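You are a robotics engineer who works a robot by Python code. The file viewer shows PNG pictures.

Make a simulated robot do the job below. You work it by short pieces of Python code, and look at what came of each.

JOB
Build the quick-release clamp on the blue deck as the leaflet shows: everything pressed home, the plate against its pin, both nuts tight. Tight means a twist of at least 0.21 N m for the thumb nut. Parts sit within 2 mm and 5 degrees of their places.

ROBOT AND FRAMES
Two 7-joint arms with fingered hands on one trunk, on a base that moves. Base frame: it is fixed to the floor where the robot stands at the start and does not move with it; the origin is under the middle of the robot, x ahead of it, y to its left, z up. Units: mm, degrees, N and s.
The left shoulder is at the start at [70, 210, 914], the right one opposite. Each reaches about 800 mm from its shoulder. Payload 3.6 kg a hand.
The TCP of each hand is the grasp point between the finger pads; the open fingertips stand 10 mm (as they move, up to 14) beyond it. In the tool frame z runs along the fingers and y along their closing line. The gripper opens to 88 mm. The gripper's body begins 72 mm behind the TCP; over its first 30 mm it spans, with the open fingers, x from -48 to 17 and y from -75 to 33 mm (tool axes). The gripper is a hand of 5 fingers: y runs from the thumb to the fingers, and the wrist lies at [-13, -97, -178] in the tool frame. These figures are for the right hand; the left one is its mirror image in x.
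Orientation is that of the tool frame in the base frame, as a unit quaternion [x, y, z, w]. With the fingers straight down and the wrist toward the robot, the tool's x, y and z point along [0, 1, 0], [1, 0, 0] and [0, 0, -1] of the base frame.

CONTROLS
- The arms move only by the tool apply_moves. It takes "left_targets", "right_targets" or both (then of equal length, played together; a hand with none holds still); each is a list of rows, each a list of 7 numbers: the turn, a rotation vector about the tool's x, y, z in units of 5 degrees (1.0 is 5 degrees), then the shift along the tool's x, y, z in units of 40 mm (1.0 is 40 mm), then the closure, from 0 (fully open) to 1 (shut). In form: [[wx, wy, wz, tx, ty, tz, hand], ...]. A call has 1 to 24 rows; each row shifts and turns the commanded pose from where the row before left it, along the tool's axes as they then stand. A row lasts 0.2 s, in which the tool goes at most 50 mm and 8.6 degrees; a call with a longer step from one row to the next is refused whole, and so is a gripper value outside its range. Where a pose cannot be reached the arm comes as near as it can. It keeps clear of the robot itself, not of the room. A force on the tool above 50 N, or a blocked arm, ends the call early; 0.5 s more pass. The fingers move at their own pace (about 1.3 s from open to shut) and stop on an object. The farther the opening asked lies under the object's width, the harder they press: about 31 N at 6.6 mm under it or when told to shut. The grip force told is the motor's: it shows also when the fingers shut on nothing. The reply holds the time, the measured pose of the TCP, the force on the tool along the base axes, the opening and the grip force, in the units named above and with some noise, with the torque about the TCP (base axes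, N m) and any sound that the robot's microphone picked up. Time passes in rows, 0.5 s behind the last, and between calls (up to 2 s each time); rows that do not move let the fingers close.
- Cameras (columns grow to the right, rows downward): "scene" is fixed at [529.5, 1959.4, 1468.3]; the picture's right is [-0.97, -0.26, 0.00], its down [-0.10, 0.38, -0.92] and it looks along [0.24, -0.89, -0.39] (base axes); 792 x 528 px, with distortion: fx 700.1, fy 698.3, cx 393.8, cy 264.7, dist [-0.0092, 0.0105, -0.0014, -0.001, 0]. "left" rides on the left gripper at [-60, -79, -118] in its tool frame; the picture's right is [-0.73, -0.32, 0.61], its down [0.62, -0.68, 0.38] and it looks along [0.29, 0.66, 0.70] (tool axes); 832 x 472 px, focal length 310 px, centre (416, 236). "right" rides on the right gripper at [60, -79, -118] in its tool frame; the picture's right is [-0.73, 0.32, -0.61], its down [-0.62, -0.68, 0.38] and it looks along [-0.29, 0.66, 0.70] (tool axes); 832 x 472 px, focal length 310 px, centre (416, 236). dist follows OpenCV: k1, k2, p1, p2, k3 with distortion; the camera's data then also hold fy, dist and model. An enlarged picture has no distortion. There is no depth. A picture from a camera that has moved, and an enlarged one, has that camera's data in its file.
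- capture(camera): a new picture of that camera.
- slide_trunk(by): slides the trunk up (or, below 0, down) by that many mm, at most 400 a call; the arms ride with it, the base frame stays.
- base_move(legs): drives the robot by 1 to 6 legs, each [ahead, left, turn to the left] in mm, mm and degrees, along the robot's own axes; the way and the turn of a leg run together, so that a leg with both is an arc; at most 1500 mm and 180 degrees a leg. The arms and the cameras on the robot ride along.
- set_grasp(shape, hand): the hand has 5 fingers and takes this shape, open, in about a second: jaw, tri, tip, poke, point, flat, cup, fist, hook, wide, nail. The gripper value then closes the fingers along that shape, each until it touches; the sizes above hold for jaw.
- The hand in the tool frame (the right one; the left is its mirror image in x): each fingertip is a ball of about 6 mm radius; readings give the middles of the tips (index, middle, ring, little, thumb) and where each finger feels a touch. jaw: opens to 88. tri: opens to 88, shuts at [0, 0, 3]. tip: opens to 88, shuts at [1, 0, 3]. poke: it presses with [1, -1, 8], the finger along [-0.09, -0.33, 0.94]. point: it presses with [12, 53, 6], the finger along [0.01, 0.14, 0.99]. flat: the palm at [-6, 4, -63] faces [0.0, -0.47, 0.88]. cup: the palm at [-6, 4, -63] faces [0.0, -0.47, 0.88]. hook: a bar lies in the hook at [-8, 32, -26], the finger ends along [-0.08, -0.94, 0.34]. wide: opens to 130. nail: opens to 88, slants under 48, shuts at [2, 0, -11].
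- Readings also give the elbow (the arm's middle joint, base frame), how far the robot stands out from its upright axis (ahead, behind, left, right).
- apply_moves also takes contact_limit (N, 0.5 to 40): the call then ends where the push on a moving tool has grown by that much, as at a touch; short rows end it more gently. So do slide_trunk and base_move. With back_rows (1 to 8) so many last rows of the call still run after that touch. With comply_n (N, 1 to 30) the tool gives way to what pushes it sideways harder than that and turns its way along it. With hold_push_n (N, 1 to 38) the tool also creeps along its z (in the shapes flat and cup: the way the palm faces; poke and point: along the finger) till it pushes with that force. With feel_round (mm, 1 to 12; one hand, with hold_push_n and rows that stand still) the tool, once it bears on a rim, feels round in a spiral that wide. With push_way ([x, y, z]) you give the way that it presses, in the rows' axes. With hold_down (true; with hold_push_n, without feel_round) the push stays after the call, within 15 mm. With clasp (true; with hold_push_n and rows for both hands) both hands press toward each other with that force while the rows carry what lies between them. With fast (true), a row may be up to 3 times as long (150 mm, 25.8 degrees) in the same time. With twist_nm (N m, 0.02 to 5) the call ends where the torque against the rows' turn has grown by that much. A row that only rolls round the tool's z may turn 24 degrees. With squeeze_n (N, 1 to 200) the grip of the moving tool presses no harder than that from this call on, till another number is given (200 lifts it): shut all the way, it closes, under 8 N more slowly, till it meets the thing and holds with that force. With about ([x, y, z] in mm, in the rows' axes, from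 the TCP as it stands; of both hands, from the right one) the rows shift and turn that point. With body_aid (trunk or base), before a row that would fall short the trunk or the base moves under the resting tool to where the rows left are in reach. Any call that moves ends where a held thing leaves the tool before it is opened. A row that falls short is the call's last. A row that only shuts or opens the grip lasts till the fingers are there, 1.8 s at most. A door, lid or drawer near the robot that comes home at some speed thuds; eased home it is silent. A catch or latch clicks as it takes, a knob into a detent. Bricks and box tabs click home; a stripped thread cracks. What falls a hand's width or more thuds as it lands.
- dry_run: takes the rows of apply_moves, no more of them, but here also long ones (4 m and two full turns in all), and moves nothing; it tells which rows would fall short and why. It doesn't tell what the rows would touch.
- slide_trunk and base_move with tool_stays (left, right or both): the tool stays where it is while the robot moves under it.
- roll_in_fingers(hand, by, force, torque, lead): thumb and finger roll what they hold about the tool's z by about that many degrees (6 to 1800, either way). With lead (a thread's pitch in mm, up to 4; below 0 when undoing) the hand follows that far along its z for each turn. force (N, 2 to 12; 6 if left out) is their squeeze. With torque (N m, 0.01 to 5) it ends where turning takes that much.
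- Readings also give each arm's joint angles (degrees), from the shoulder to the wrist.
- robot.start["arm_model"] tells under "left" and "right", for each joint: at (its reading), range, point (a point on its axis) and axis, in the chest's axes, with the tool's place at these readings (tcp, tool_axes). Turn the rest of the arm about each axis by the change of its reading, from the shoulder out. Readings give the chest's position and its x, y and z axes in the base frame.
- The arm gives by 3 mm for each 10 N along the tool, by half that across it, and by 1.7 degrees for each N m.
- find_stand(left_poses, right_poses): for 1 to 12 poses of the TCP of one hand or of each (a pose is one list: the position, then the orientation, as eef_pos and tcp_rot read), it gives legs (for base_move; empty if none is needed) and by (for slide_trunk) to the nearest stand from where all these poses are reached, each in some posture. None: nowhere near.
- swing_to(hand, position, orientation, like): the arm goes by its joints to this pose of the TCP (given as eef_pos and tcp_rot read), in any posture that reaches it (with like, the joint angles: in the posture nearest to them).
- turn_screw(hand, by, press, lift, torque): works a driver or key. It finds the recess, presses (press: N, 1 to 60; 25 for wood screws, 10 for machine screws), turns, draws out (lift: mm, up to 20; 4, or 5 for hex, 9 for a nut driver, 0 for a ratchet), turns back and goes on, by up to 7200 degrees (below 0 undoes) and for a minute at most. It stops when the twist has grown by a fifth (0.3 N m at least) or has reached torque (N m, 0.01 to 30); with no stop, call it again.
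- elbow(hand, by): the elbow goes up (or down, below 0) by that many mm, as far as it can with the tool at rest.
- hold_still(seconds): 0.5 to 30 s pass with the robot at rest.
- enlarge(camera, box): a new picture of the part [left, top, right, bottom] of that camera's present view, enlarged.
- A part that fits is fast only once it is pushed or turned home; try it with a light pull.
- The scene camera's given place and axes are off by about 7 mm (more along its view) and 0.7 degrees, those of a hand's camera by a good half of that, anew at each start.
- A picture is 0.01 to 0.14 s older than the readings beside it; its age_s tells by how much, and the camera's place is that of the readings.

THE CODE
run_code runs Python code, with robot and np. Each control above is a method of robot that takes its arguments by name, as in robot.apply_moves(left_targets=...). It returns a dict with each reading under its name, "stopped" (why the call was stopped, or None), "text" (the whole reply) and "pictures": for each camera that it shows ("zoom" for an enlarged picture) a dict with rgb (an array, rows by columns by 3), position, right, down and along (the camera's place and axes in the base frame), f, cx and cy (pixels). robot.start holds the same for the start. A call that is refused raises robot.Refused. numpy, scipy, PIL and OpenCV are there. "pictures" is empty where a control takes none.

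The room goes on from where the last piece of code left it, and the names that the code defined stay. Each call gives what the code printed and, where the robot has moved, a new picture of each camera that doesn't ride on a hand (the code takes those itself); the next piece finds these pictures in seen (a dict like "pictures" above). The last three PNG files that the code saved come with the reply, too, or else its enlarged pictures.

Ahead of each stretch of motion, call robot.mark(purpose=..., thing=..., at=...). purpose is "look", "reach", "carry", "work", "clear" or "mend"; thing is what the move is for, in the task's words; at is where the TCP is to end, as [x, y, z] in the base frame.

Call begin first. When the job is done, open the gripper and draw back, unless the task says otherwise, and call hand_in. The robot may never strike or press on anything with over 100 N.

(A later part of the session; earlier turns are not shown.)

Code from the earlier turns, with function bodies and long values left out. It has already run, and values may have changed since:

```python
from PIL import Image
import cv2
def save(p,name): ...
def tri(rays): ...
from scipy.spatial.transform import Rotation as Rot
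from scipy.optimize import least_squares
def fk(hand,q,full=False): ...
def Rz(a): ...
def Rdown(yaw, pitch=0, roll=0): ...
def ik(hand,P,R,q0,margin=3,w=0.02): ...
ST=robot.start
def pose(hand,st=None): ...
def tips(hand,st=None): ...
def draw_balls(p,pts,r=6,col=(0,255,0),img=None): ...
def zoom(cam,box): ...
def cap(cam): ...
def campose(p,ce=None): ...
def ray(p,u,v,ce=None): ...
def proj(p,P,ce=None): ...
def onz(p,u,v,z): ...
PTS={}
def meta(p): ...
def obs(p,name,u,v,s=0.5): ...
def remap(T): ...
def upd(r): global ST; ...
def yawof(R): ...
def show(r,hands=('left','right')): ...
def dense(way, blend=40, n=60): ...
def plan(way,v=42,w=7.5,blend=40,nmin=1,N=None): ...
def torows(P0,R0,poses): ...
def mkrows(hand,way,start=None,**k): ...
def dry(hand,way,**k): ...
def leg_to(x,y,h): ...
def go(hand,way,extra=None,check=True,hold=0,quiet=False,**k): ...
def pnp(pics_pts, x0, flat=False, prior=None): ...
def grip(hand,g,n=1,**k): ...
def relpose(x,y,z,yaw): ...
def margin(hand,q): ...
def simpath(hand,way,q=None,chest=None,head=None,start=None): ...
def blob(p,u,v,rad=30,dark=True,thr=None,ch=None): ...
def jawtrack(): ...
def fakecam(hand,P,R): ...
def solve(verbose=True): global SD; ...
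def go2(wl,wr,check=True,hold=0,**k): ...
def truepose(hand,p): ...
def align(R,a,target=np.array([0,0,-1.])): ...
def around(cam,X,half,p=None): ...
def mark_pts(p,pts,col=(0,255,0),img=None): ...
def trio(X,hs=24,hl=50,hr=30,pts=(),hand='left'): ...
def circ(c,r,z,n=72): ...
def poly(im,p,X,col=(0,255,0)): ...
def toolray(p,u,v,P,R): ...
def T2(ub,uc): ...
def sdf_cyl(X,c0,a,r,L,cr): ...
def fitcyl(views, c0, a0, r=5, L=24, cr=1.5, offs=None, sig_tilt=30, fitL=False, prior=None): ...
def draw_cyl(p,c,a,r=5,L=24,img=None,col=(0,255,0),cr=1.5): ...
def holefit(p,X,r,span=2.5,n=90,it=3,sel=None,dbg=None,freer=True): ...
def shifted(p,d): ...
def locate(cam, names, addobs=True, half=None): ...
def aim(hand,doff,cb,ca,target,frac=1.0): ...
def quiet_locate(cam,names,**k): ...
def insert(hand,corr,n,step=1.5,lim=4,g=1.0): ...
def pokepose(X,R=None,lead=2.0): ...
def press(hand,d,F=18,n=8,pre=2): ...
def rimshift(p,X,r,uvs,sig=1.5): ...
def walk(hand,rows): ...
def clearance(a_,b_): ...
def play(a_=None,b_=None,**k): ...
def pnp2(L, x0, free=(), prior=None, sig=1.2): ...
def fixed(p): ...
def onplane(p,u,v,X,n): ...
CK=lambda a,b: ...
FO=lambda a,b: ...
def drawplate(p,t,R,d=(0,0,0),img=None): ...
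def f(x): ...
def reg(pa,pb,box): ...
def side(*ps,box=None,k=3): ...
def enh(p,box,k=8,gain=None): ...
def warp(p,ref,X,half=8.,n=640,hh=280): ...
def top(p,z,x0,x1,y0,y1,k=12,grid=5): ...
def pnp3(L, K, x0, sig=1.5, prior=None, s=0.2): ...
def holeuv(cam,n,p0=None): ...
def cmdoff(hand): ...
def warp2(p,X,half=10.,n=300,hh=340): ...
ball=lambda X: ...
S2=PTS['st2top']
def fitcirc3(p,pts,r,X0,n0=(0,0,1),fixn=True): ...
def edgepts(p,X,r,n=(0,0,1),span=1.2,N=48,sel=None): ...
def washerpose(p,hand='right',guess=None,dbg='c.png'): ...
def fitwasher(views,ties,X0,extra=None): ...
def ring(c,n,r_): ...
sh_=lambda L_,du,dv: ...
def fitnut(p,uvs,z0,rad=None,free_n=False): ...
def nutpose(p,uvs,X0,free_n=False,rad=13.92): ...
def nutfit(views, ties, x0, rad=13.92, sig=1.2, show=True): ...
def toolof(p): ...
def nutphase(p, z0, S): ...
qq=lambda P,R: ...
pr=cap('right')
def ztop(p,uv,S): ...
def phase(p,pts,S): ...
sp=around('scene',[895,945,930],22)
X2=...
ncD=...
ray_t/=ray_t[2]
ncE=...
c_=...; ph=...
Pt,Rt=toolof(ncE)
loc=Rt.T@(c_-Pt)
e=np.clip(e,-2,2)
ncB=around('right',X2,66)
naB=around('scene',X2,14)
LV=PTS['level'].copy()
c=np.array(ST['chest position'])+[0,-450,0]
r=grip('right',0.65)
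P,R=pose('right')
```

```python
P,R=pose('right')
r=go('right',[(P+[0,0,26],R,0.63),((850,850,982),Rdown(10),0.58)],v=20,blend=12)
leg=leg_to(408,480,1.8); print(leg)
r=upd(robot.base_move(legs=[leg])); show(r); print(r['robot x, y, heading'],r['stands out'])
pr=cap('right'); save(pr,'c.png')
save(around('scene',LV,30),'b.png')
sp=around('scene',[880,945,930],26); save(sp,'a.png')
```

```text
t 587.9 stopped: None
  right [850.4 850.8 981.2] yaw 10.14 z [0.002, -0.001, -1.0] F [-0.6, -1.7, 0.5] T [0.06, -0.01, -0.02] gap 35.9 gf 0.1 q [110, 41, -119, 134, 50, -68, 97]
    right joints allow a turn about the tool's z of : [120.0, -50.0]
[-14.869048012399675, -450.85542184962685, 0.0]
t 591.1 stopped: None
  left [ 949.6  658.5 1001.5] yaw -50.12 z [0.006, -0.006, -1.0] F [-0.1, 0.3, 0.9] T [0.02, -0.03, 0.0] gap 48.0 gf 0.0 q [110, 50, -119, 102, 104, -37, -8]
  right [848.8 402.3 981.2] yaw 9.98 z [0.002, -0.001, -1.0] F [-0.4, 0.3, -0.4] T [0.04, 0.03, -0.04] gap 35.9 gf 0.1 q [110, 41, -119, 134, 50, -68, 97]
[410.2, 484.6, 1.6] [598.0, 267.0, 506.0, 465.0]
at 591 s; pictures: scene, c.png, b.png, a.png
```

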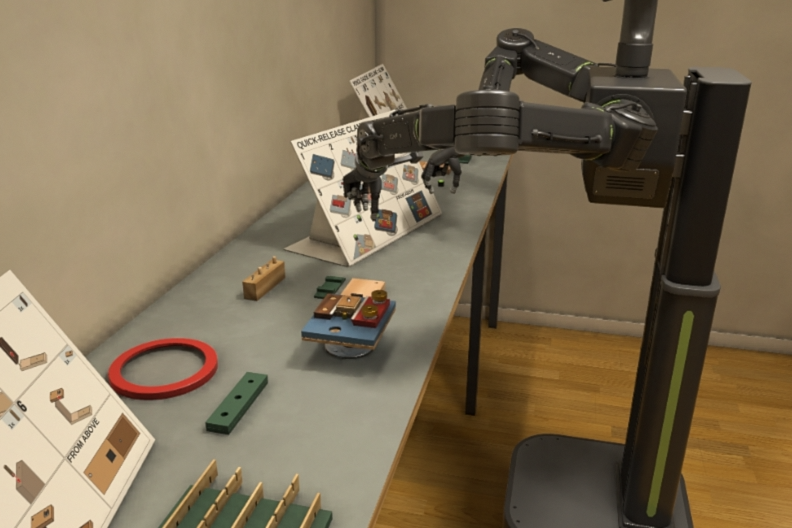

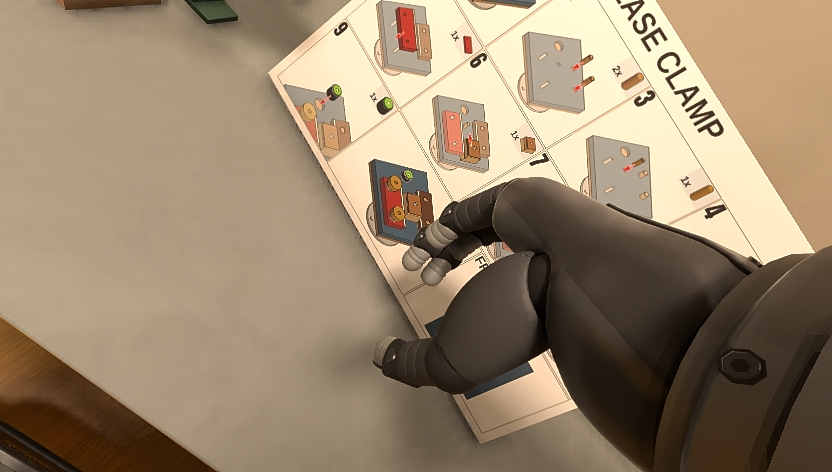

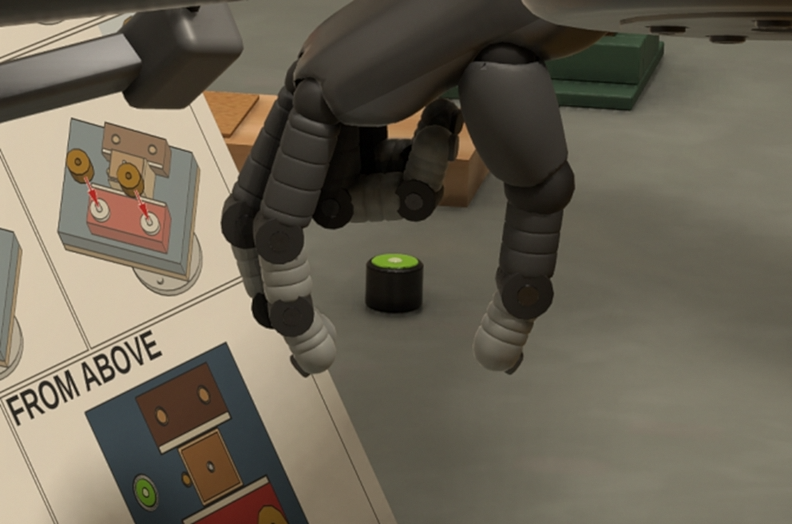

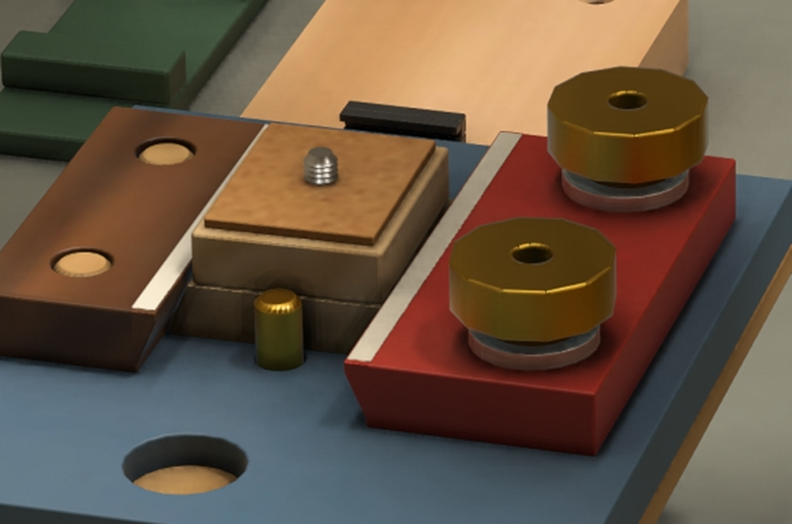

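```python
RV=Rdown(0)
way=[((838,130,968),Rdown(2),0.58),((912,-40,922),RV,0.58)]
r=go('right',way,v=38,blend=45); print(r['right_fingertips'])
pr=cap('right'); Image.fromarray(mark_pts(pr,[LV])).save('b.png')
lc=around('right',LV,40,pr); save(lc,'c.png')
la=around('scene',LV-[0,0,5],9); save(la,'a.png')
```

```text
t 595.3 stopped: None
  right [911.7 -38.7 923. ] yaw 0.16 z [-0.006, 0.003, -1.0] F [0.2, -0.1, -0.7] T [-0.04, 0.0, -0.01] gap 35.9 gf 0.0 q [104, 88, -121, 88, 90, -36, 2]
    right joints allow a turn about the tool's z of : [110.0, -70.0]
[[7.0, 23.5, 2.9], [-7.0, 24.8, 3.0], [-20.9, -7.1, -46.6], [-30.2, -7.5, -52.7], [-0.5, -24.4, 1.7]]
at 595 s; pictures: scene, b.png, c.png, a.png
```

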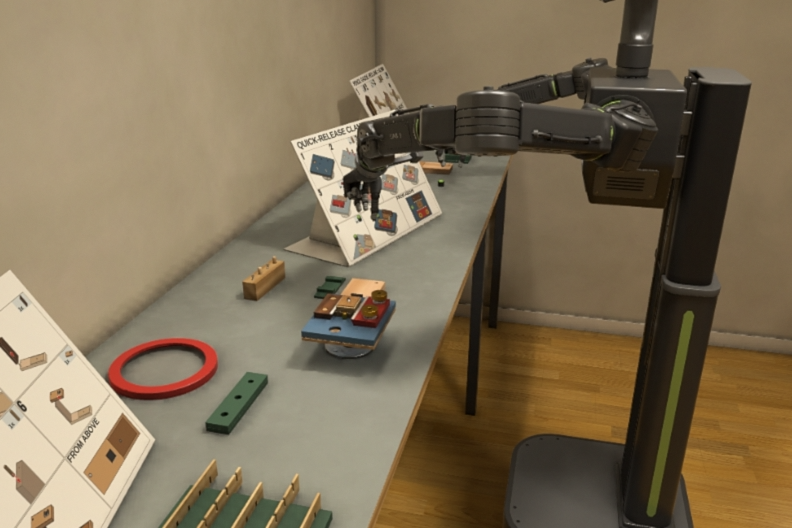

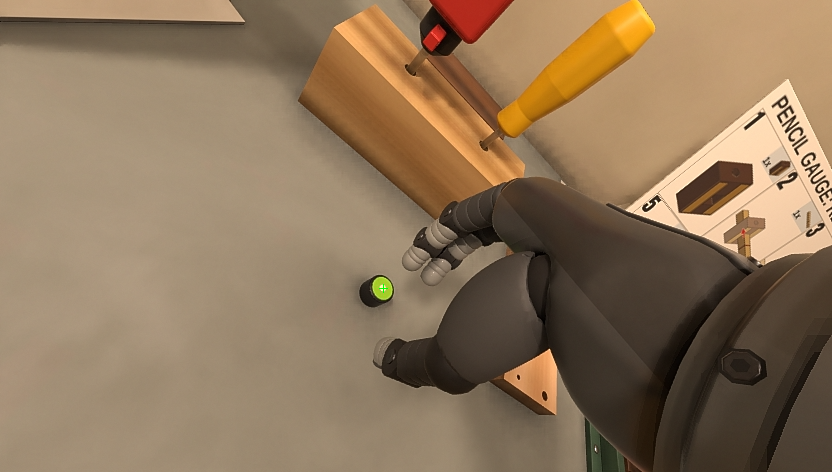

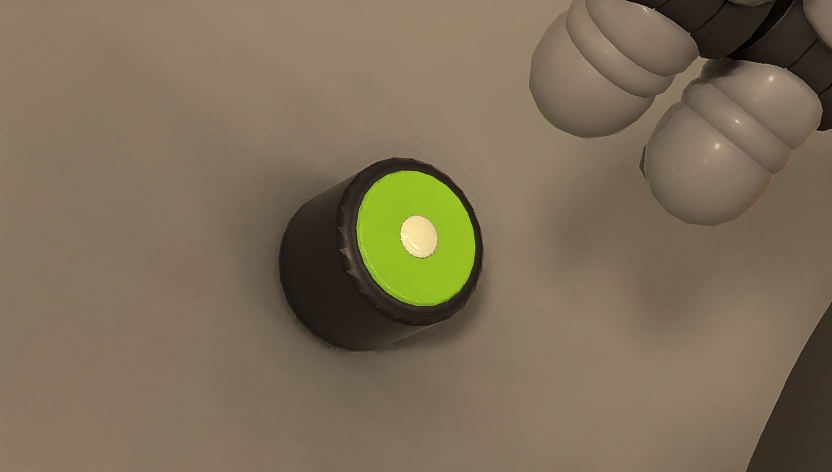

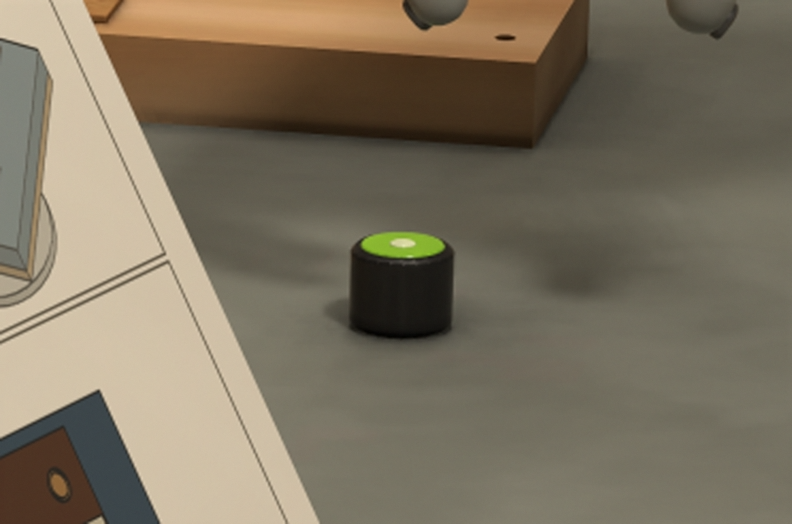

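```python
print('rack foot',onz(pr,299,99,851.5),onz(pr,437,220,851.5))
for z_ in (890,900,910): print(z_,'rack top',onz(pr,334,26,z_),'holes',onz(pr,411,70,z_),onz(pr,484,147,z_))
Lv,e=tri([ray(lc,418.5,236),ray(la,402.5,242.5)]); print(Lv,e)
im=lc['rgb'].copy(); im2=la['rgb'].copy()
Lh=onz(lc,417,237.5,Lv[2]); print(Lh)
for r_,dz in ((8,0),(10,-1.4),(10,-15)):
    poly(im,lc,circ(Lh,r_,Lh[2]+dz),(255,0,255)); poly(im2,la,circ(Lv,r_,Lv[2]+dz),(255,0,255))
Image.fromarray(im).save('c.png'); Image.fromarray(im2).save('a.png')
Pt,Rt=toolof(lc); print(Pt,Rt.T@(Lh-Pt))
```

```text
rack foot [1045.6   86.5  851.5] [1048.3  -70.   851.5]
890 rack top [1097.   103.1  890. ] holes [1141.5   37.9  890. ] [1142.2  -68.5  890. ]
900 rack top [1079.9   97.8  900. ] holes [1121.4   36.8  900. ] [1122.1  -62.6  900. ]
910 rack top [1062.7   92.4  910. ] holes [1101.3   35.7  910. ] [1101.9  -56.6  910. ]
[942.8 -45.2 867.2] [0.15286025247378873, 0.15286025247399748]
[942.7 -45.2 867.2]
[910.7 -39.5 921.8] [-6.  32.1 54.6]
at 595 s; pictures: c.png, a.png
```

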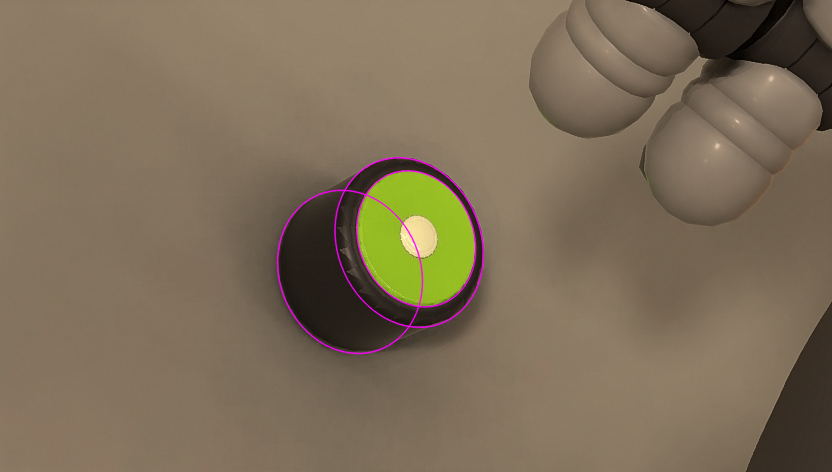

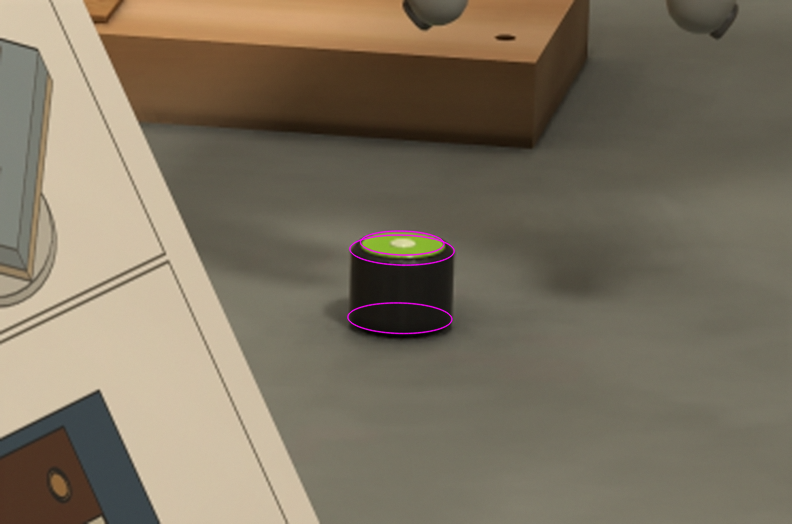

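```python
P,R=pose('right'); d=Rt@(Rt.T@(Lh-Pt)-np.array([0.1,1.2,-2.2])); print(d)
r=go('right',[(P+[d[0],d[1],d[2]+26],RV,0.6),(P+d+[0,0,6],RV,0.62),(P+d,RV,0.63)],v=12,blend=[10,3],check=False); print(r['right_fingertips'])
lc=around('right',Lv,55); Pt,Rt=toolof(lc)
def greenfit(p,X0,rad=8.0,free_n=False):
    im=p['rgb'].astype(float); g=(im[...,1]-im[...,2]>60)&(im[...,1]>im[...,0]+8)
    from scipy.ndimage import binary_fill_holes,label
    g=binary_fill_holes(g); lab,n=label(g); u_=proj(p,X0)
    sizes=[(lab==i).sum() for i in range(1,n+1)]; g=lab==(1+int(np.argmax(sizes)))
    cnt=max(cv2.findContours(g.astype(np.uint8),cv2.RETR_EXTERNAL,cv2.CHAIN_APPROX_NONE)[0],key=len)[:,0,:].astype(float)
    c=cnt.mean(0); cnt=cnt+(cnt-c)/np.linalg.norm(cnt-c,axis=1,keepdims=True)*.5
    return cnt[::max(1,len(cnt)//40)]
cnt=greenfit(lc,Lv)
x,c=fitcirc3(lc,[(a,b,8.0) for a,b in cnt],8,Lv); loc=Rt.T@(x[:3]-Pt); print(x.round(2),c,'tool',loc.round(2))
im=draw_balls(lc,np.array(ST['right_fingertips'])[[0,1,4]]@Rt.T+Pt); poly(im,lc,circ(x[:3],8,x[2]),(255,0,255)); Image.fromarray(im).save('c.png')
la=around('scene',LV-[0,0,2],9); Image.fromarray(draw_balls(la,tips('right')[[0,1,4]])).save('a.png'); print(tips('right')[[0,1,4]])
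```

```text
[ 30.8  -5.7 -56.9]
t 597.3 stopped: None
  right [942.2 -46.2 865.9] yaw -0.24 z [0.004, -0.001, -1.0] F [0.4, 0.9, 0.8] T [-0.05, 0.0, 0.0] gap 33.1 gf 0.1 q [93, 77, -123, 75, 103, -24, -6]
    right joints allow a turn about the tool's z of : [0.0, 0.0]
[[6.8, 21.9, 2.9], [-7.0, 22.3, 2.4], [-20.9, -7.1, -46.6], [-30.2, -7.5, -52.7], [0.7, -24.1, 3.1]]
[943.5 -44.3 866.5  -0.    0. ] 18.39739655656954 tool [ 0.8  2.  -1.3]
[[964.1 -39.5 863.1]
 [964.5 -53.3 863.6]
 [918.1 -45.4 862.7]]
at 597 s; pictures: scene, c.png, a.png
```

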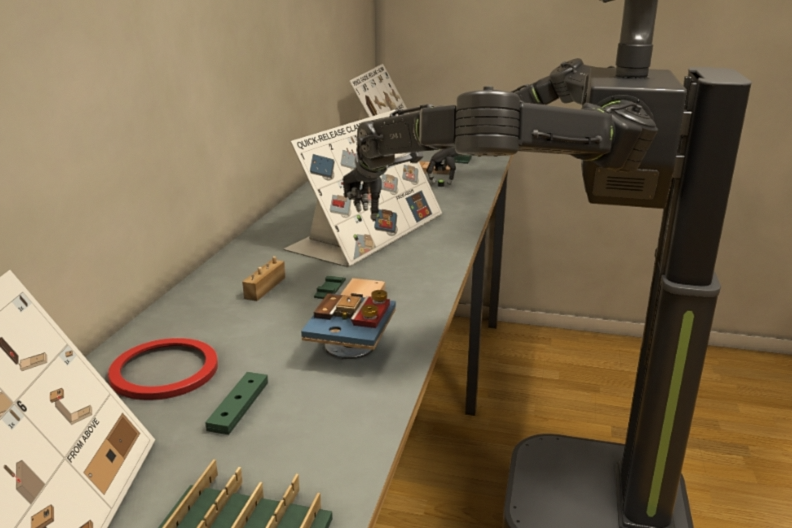

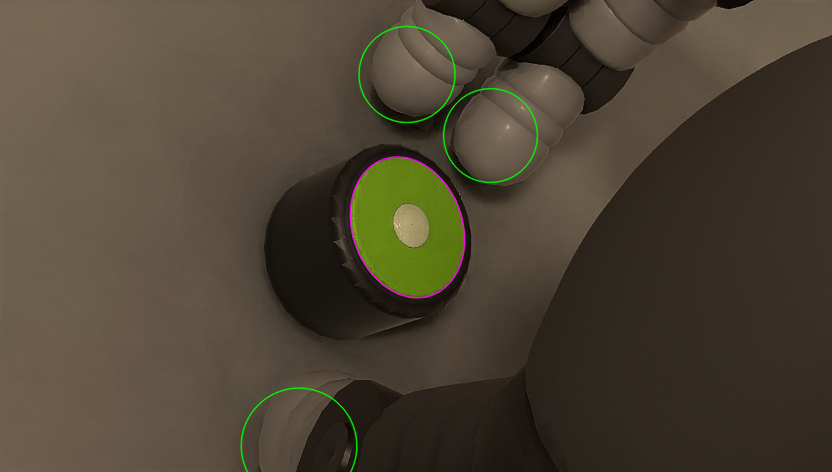

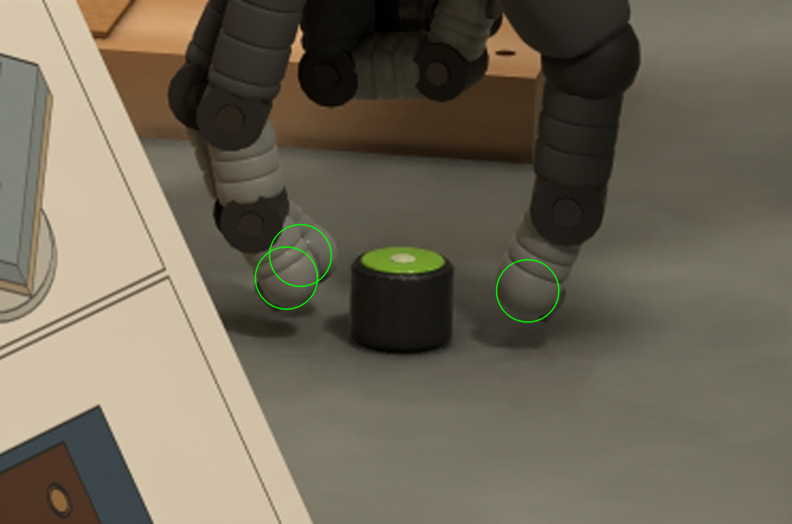

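```python
r=play(None,[[0,0,0,0.6/40,0.6/40,0.6/40,0.68],[0,0,0,0,0,0,1.0]],squeeze_n=3); print(r['right_fingertips'])
t=r.get('right_touch')
if t and sum(x is not None for x in t)>=3:
    robot.mark(purpose='carry',thing='bubble level',at=(PTS['bh']+[0,0,10]).round(1).tolist())
    lA=around('right',Lv,55); save(lA,'b.png')
    r=play(None,[[0,0,0,0,0,-s/40,1.0] for s in (3,7,8)]); print(r['right_fingertips'])
    lB=around('right',pose('right')[0],55); save(lB,'c.png')
```

```text
t 598.8 stopped: None
  right [942.5 -44.6 866.2] yaw -0.32 z [0.004, -0.004, -1.0] F [0.0, 0.5, -0.1] T [0.01, 0.0, -0.02] gap 14.2 gf 2.8 q [92, 77, -123, 75, 103, -24, -5]
    right_touch : [[5.4, 7.6, 3.6], [-4.9, 7.1, 2.5], None, None, [-0.3, -10.3, 2.2]]
    right joints allow a turn about the tool's z of : [0.0, 0.0]
[[6.7, 11.4, 2.2], [-6.4, 12.1, 4.3], [-21.0, -5.7, -49.2], [-30.1, -7.0, -53.2], [0.5, -15.3, 2.0]]
t 600.0 stopped: None
  right [942.2 -45.2 883.4] yaw -0.32 z [0.004, -0.004, -1.0] F [0.4, 0.6, -0.5] T [-0.02, 0.03, 0.0] gap 12.9 gf 3.0 q [95, 78, -122, 77, 100, -27, -4]
    right_touch : [[5.2, 8.3, 3.9], [-5.0, 7.5, 3.3], None, None, [-0.2, -9.7, 2.6]]
    right joints allow a turn about the tool's z of : [0.0, 0.0]
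[[6.7, 11.4, 2.2], [-7.1, 11.9, 3.5], [-21.2, -4.4, -51.3], [-30.8, -6.6, -55.6], [-0.8, -15.6, 3.3]]
at 600 s; pictures: scene, b.png, c.png
```

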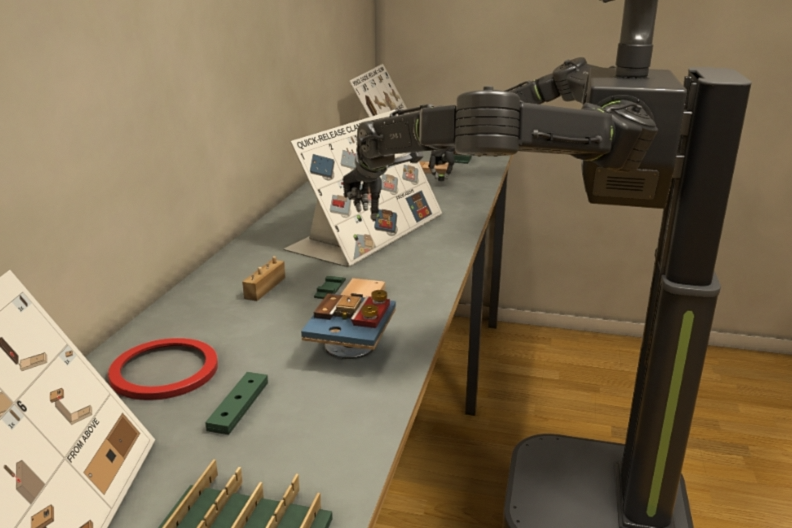

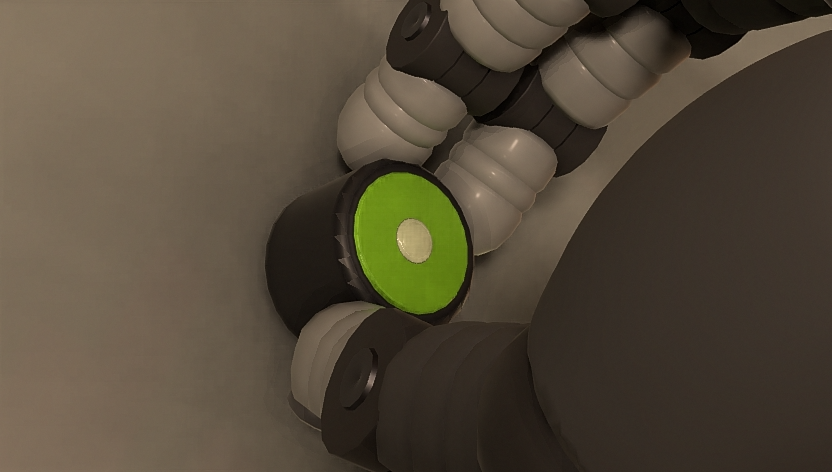

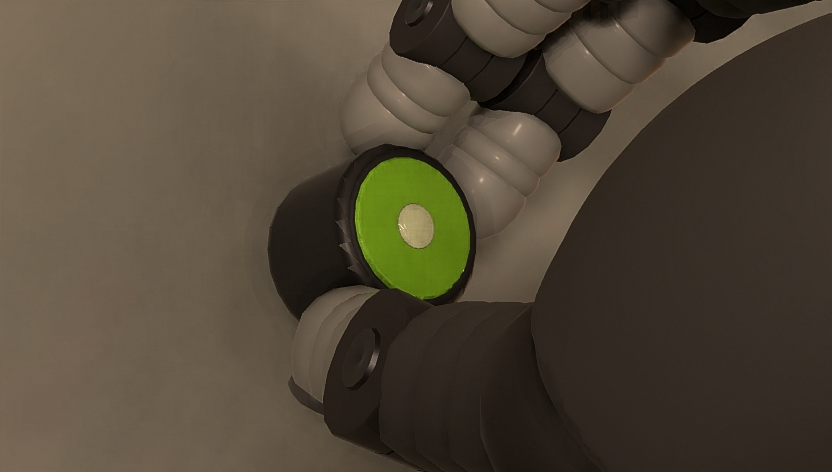

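```python
P,R=pose('right'); RB=Rdown(15)
way=[(P+[-25,15,55],R),((835,140,975),Rdown(5)),((880,470,985),RB)]
r=go('right',way,v=38,blend=[25,45]); print(r['right_fingertips'])
if r.get('right_touch') and not r['stopped']:
    leg=leg_to(410,962,1.8)
    r=upd(robot.base_move(legs=[leg])); show(r); print(r['robot x, y, heading'])
    lB=around('right',pose('right')[0],55); save(lB,'c.png')
    BH=PTS['bh']; PB=BH+[0,0,15.8+7]-RB@np.array([0,-0.8,-1.2])
    print(dry('right',[(PB+[-2,-6,22],RB),(PB,RB),(PB-[0,0,12],RB)])['text'][:200])
    print(clearance([[0]*7]*6,mkrows('right',[(PB+[-2,-6,22],RB),(PB,RB)],N=6)))
```

```text
t 604.6 stopped: None
  right [879.5 469.1 984.9] yaw 15.28 z [0.008, 0.001, -1.0] F [-0.5, 0.5, 0.2] T [0.0, 0.01, 0.02] gap 12.8 gf 2.9 q [100, 31, -107, 123, 52, -71, 88]
    right_touch : [[6.0, 7.9, 2.2], [-5.3, 8.8, 3.2], None, None, [-0.2, -10.1, 2.6]]
    right joints allow a turn about the tool's z of : [110.0, -150.0]
[[6.7, 11.4, 2.2], [-7.1, 11.9, 3.5], [-21.2, -4.4, -51.3], [-30.8, -6.6, -55.6], [-0.8, -15.6, 3.3]]
t 608.0 stopped: None
  left [ 948.7 1133.5 1001.1] yaw -50.01 z [0.007, -0.008, -1.0] F [0.8, 0.4, -0.8] T [0.02, -0.04, 0.0] gap 48.0 gf 0.1 q [110, 50, -119, 102, 104, -37, -8]
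  right [879.4 943.6 984.5] yaw 15.21 z [0.006, -0.002, -1.0] F [0.6, 0.2, -0.7] T [0.05, 0.02, 0.02] gap 12.0 gf 2.8 q [100, 31, -107, 123, 52, -71, 88]
    right_touch : [[6.1, 8.8, 4.2], [-5.1, 6.6, 3.8], None, None, [0.5, -10.7, 3.3]]
[409.1, 956.5, 1.7]
every row is in reach
right fingertips at the last pose, as now bent (base frame): [[907.0, 1014.0, 925.0], [909.0, 1000.0, 926.0], [897.0, 982.0, 980.0], [899.0, 972.0, 985.0], [882.0, 1001.0, 926.0]
[168, 153, 138, 127, 126, 126]
at 608 s; pictures: scene, c.png
```

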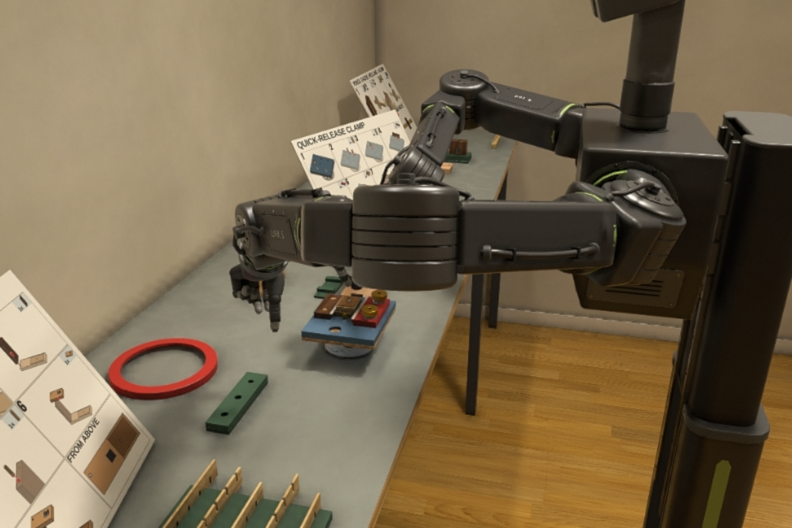

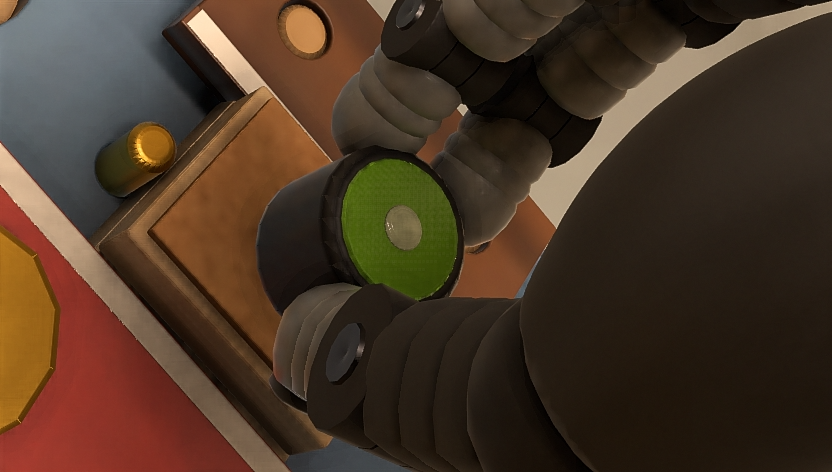

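```python
r=go('right',[(PB+[-1,-3,24],RB),(PB,RB)],v=18,blend=12); print(r['right_fingertips'])
pr=cap('right'); pl=cap('left'); X=BH+[0,0,11]
lc=around('right',X,60,pr); save(lc,'c.png')
lb=around('left',X,36,pl); save(lb,'b.png')
la=around('scene',X,15); save(la,'a.png')
```

```text
t 609.6 stopped: None
  right [ 896.5 1002.8  941.2] yaw 15.21 z [0.001, 0.004, -1.0] F [0.1, -0.3, -0.1] T [-0.01, 0.02, 0.05] gap 13.3 gf 3.2 q [94, 19, -108, 110, 49, -69, 90]
    right_touch : [[5.4, 8.3, 2.9], [-6.8, 8.6, 2.6], None, None, [-0.1, -10.5, 2.7]]
    right joints allow a turn about the tool's z of : [90.0, -50.0]
[[8.2, 12.2, 3.4], [-7.0, 10.8, 3.2], [-21.2, -4.4, -51.3], [-30.8, -6.6, -55.6], [-0.1, -14.3, 2.3]]
at 610 s; pictures: scene, c.png, b.png, a.png
```

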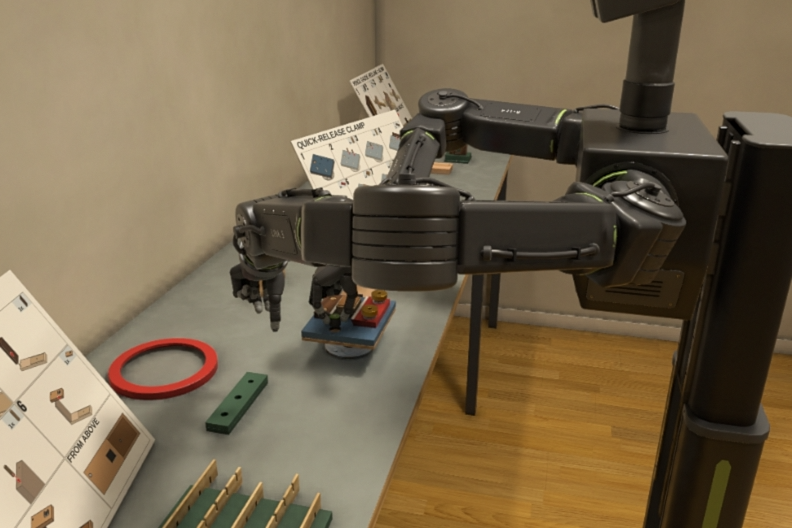

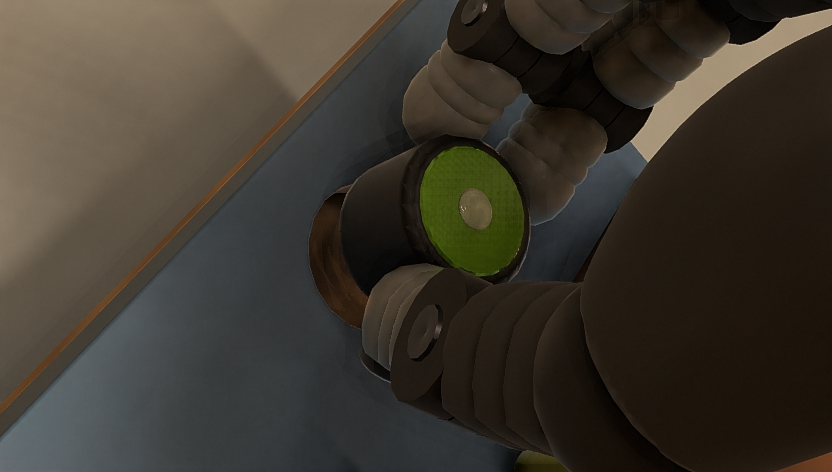

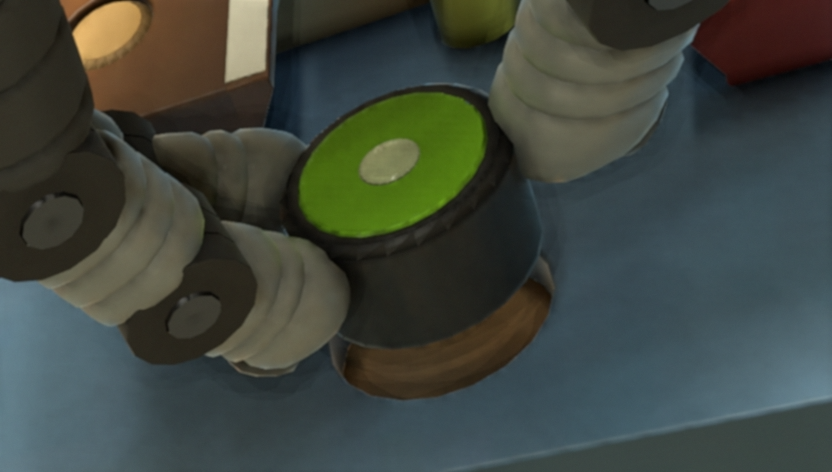

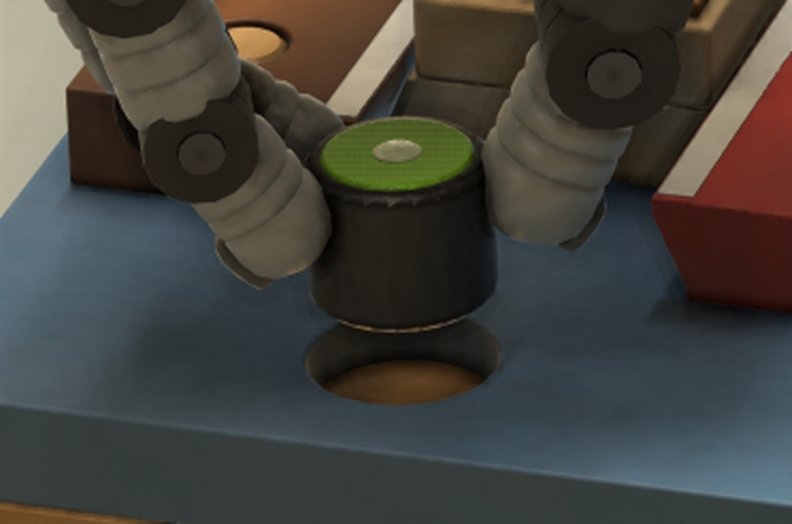

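```python
def fitround(views,rims,X0,cen=()):
    cams=sorted({p['cam'] for p,*_ in views+rims})
    def sh(x,p): k=cams.index(p['cam']); return x[5+3*k:8+3*k]
    def cres(p,pts,c,n,r_,x):
        out=[]
        for u_,v_ in pts:
            o,d=ray(p,u_,v_); o=o+sh(x,p); Q=o+d*((c-o)@n)/(d@n); w=Q-c; rad=np.linalg.norm(w); t=np.cross(n,w/rad); nn=np.cross(t,d); nn/=np.linalg.norm(nn)
            out.append((rad-r_)*abs(nn@w/rad)/.1)
        return out
    def f(x):
        n=np.array([x[3],x[4],1]); n/=np.linalg.norm(n); out=[]
        for p,pts,r_,dz in views: out+=cres(p,pts,x[:3]+n*dz,n,r_,x)
        for p,pts in rims: out+=cres(p,pts,BH,np.array([0,0,1.]),10.2,x)
        for p,u_,v_ in cen:
            o,d=ray(p,u_,v_); out+=list(np.cross(x[:3]+n*.15-o-sh(x,p),d)/.1)
        return np.r_[out,np.concatenate([x[5+3*k:8+3*k]/(0.25 if c=='scene' else 1.2) for k,c in enumerate(cams)]),x[3:5]/.3]
    s=least_squares(f,np.r_[X0,0,0,np.zeros(3*len(cams))],loss='soft_l1'); sd=np.sqrt(np.diag(np.linalg.inv(s.jac.T@s.jac)))
    n=np.array([s.x[3],s.x[4],1]); n/=np.linalg.norm(n); SH=dict(zip(cams,s.x[5:].reshape(-1,3)))
    print('top',s.x[:3].round(2).tolist(),'n',n.round(3).tolist(),'sd',sd[:5].round(3).tolist(),{k:v.round(2).tolist() for k,v in SH.items()},'cost %.1f'%s.cost)
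    for p in {id(v[0]):v[0] for v in views}.values():
        q=shifted(p,SH[p['cam']]); im=(np.clip(p['rgb']/170.,0,1)**.7*255).astype(np.uint8)
        for r_,dz in ((8,0),(9.9,-14.6),(8.9,-15.7)): poly(im,q,ring(s.x[:3]+dz*n,n,r_),(255,0,255))
        poly(im,q,circ(BH,10.2,BH[2]),(0,255,255)); Image.fromarray(im).save({'scene':'a.png','left':'b.png','right':'c.png'}[p['cam']])
    return s.x[:3],n,SH
def green2(p,uc,rmax):
    im=p['rgb'].astype(float); g=(im[...,1]-im[...,2]>0.45*im[...,1])&(im[...,1]>im[...,0]*1.15)&(im[...,1]>35)
    from scipy.ndimage import binary_fill_holes,label
    g=binary_fill_holes(g); lab,n=label(g); g=lab==lab[int(uc[1]),int(uc[0])]
    cnt=max(cv2.findContours(g.astype(np.uint8),cv2.RETR_EXTERNAL,cv2.CHAIN_APPROX_NONE)[0],key=len)[:,0,:].astype(float)
    return [tuple(x) for x in cnt[::max(1,len(cnt)//16)]]
views=[(lc,green2(lc,(476,209),0),7.95,0),(lb,green2(lb,(389,161),0),7.95,0),(la,green2(la,(397,151),0),7.95,0),
       (la,[(311,290),(322,311),(345,323),(400,331),(455,321),(484,306),(496,286)],9.9,-14.6),
       (lb,[(350,343),(400,349),(450,336),(495,311),(525,283),(540,252)],9.9,-14.6),
       (lc,[(342,215),(341,235),(346,262),(358,287),(347,196),(358,178)],9.9,-14.6)]
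rims=[(la,[(305,362),(314,381),(345,397),(400,405),(450,399),(487,381),(501,355),(490,332),(315,340)]),
      (lb,[(330,348),(338,375),(362,393),(410,400),(460,390),(510,362),(543,325),(554,290),(547,262)]),
      (lc,[(308,245),(312,272),(324,298),(343,319),(311,222),(322,202),(338,189)])]
c_,n_,SH=fitround(views,rims,[897,1003,941.5],cen=[(la,397,151),(lb,389,161),(lc,476,209)])
cb=c_-15.7*n_; print('bottom - hole',(cb-BH).round(2),'tilt',np.degrees(np.arccos(n_[2])).round(1))
```

```text
top [896.59, 1003.89, 943.19] n [0.031, -0.005, 0.999] sd [0.066, 0.109, 0.106, 0.005, 0.005] {'left': [0.35, -2.68, -1.6], 'right': [-1.23, 0.74, 1.2], 'scene': [0.04, -0.14, 0.16]} cost 106.4
bottom - hole [-1.   1.1  8.6] tilt 1.8
at 610 s; pictures: c.png, b.png, a.png
```

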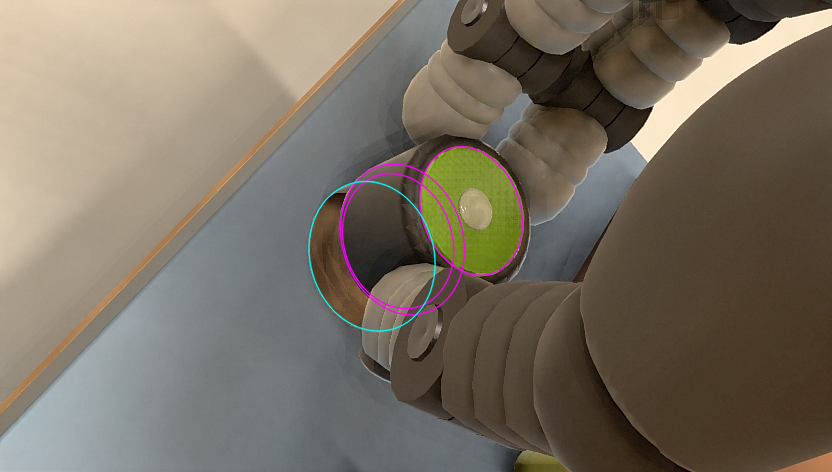

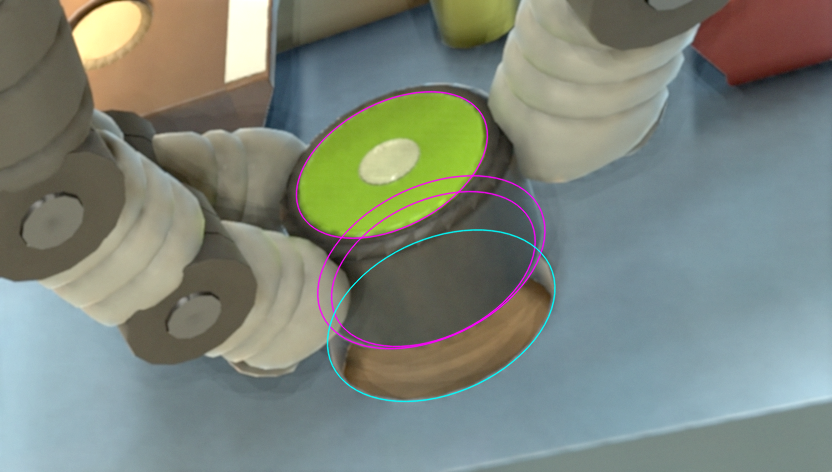

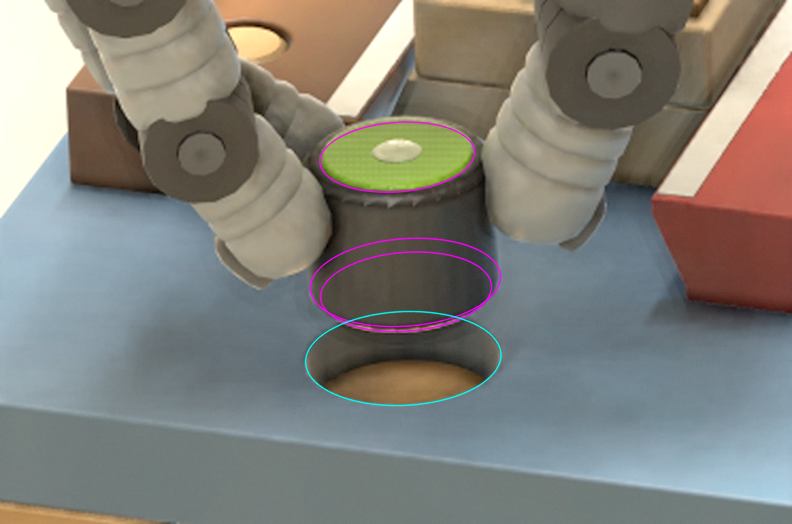

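```python
robot.mark(purpose='work',thing='set the bubble level in its hole',at=(BH+[0,0,10]).round(1).tolist())
P,R=pose('right')
M=Rot.from_rotvec(np.cross(n_,[0,0,1])*.85).as_matrix()
tg=cb+[0.8,-1.0,-7.0]; Pn=tg+M@(P-cb)
Mh=Rot.from_rotvec(Rot.from_matrix(M).as_rotvec()*.6).as_matrix()
r=play(None,torows(P,R,[(P+(Pn-P)*[.6,.6,.35],Mh@R,1.0),(P+(Pn-P)*[1,1,.75],M@R,1.0),(Pn,M@R,1.0)]))
pr=cap('right'); pl=cap('left'); X=BH+[0,0,8]
lc=around('right',X,60,pr); lb=around('left',X,36,pl); la=around('scene',X,15)
for p,nm in ((la,'a.png'),(lb,'b.png'),(lc,'c.png')): Image.fromarray((np.clip(p['rgb']/170.,0,1)**.7*255).astype(np.uint8)).save(nm)
```

```text
t 610.5 stopped: None
  right [ 897.3 1003.7  933.5] yaw 15.12 z [0.026, -0.005, -1.0] F [0.3, 0.1, -0.1] T [0.0, -0.02, 0.02] gap 12.3 gf 3.3 q [93, 19, -109, 110, 46, -69, 92]
    right_touch : [[5.8, 7.9, 1.7], [-5.0, 8.0, 2.8], None, None, [-0.4, -10.6, 2.7]]
    right joints allow a turn about the tool's z of : [90.0, -50.0]
at 610 s; pictures: scene, a.png, b.png, c.png
```

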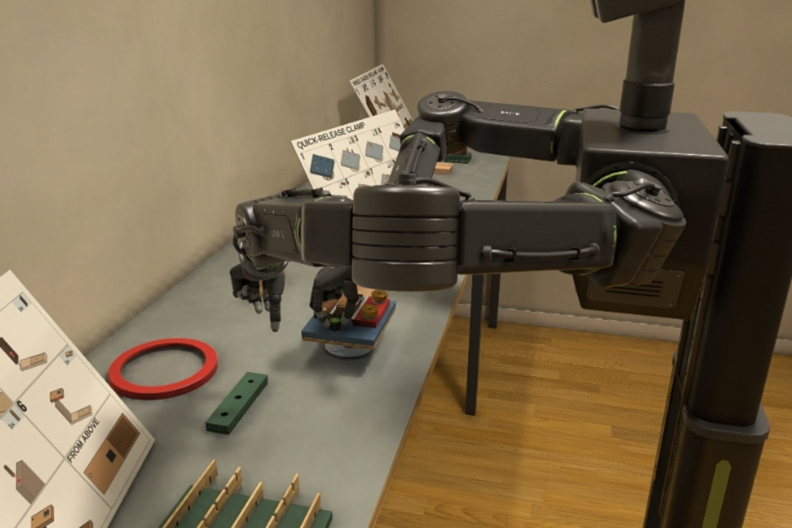

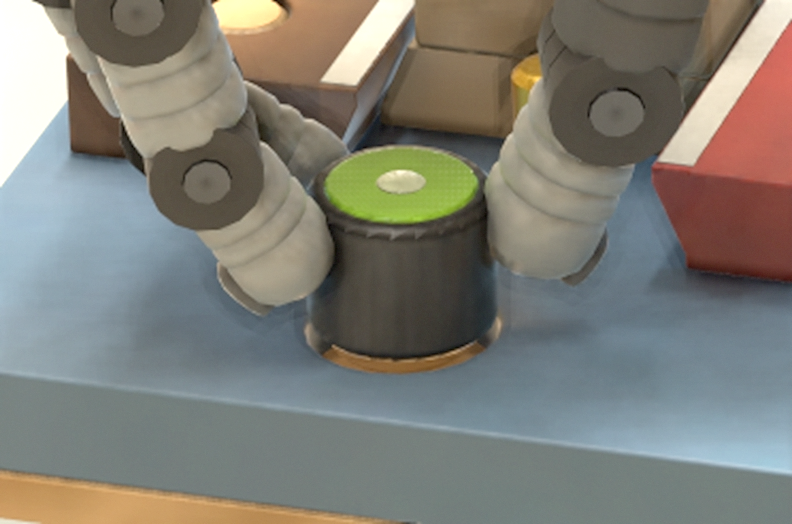

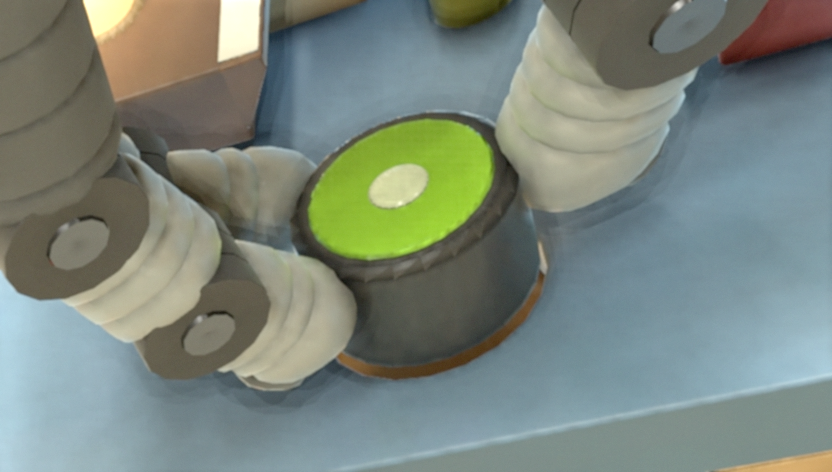

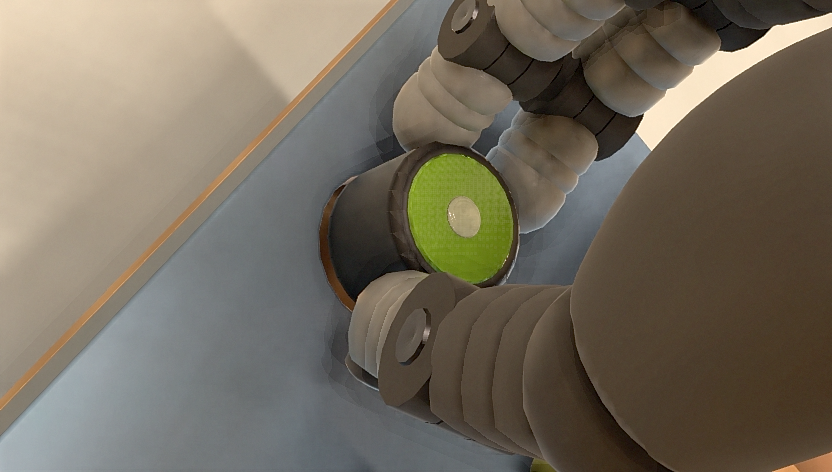

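```python
views=[(lc,green2(lc,(464,217),0),7.95,0),(lb,green2(lb,(398,185),0),7.95,0),(la,green2(la,(401,181),0),7.95,0),
       (la,[(311,318),(322,338),(345,351),(400,360),(455,350),(484,335),(497,314)],9.8,-14.6),
       (lb,[(345,353),(390,366),(440,359),(490,337),(523,305),(540,270)],9.8,-14.6),
       (lc,[(329,225),(329,245),(335,270),(348,293),(334,206),(345,187)],9.8,-14.6)]
rims=[(la,[(305,331),(314,350),(345,366),(400,374),(450,368),(487,350),(502,324)]),
      (lb,[(336,361),(360,374),(400,379),(450,369),(500,343),(535,306),(548,272),(543,245)]),
      (lc,[(319,238),(323,265),(335,291),(349,307),(322,215),(333,194),(347,181)])]
c_,n_,SH=fitround(views,rims,[897,1003,936],cen=[(la,401,181),(lb,398,185),(lc,464,217)])
cb=c_-15.7*n_; e=cb-BH; print('bottom - hole',e.round(2),'tilt',np.degrees(np.arccos(n_[2])).round(1))
if np.linalg.norm(e[:2])<1.3 and 0<e[2]<3:
    P,R=pose('right'); tot=e[2]+3.6
    st=[(-e[0]*.8,-e[1]*.8,-0.5)]+[(0,0,-(tot-.5)/5)]*5
    r=play(None,[[0,0,0,*(R.T@np.array(s)/40),1.0] for s in st],contact_limit=3)
    lc=around('right',X,60); lb=around('left',X,36); la=around('scene',X,15)
    for p,nm in ((la,'a.png'),(lb,'b.png'),(lc,'c.png')): Image.fromarray((np.clip(p['rgb']/170.,0,1)**.7*255).astype(np.uint8)).save(nm)
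```

```text
top [896.68, 1003.17, 935.69] n [-0.008, -0.001, 1.0] sd [0.064, 0.099, 0.106, 0.004, 0.004] {'left': [0.31, -2.83, -1.95], 'right': [-1.28, 0.43, 0.49], 'scene': [0.1, -0.17, 0.2]} cost 53.9
bottom - hole [-0.3  0.3  1.1] tilt 0.5
t 611.9 stopped: None
  right [ 897.9 1003.6  929.4] yaw 15.12 z [0.026, -0.005, -1.0] F [-0.4, 0.3, 0.0] T [0.01, 0.02, 0.02] gap 12.3 gf 2.7 q [93, 18, -109, 110, 45, -69, 92]
    right_touch : [[6.8, 8.0, 3.3], [-4.9, 7.3, 3.3], None, None, [-0.3, -10.1, 3.1]]
    right joints allow a turn about the tool's z of : [90.0, -50.0]
at 612 s; pictures: scene, a.png, b.png, c.png
```

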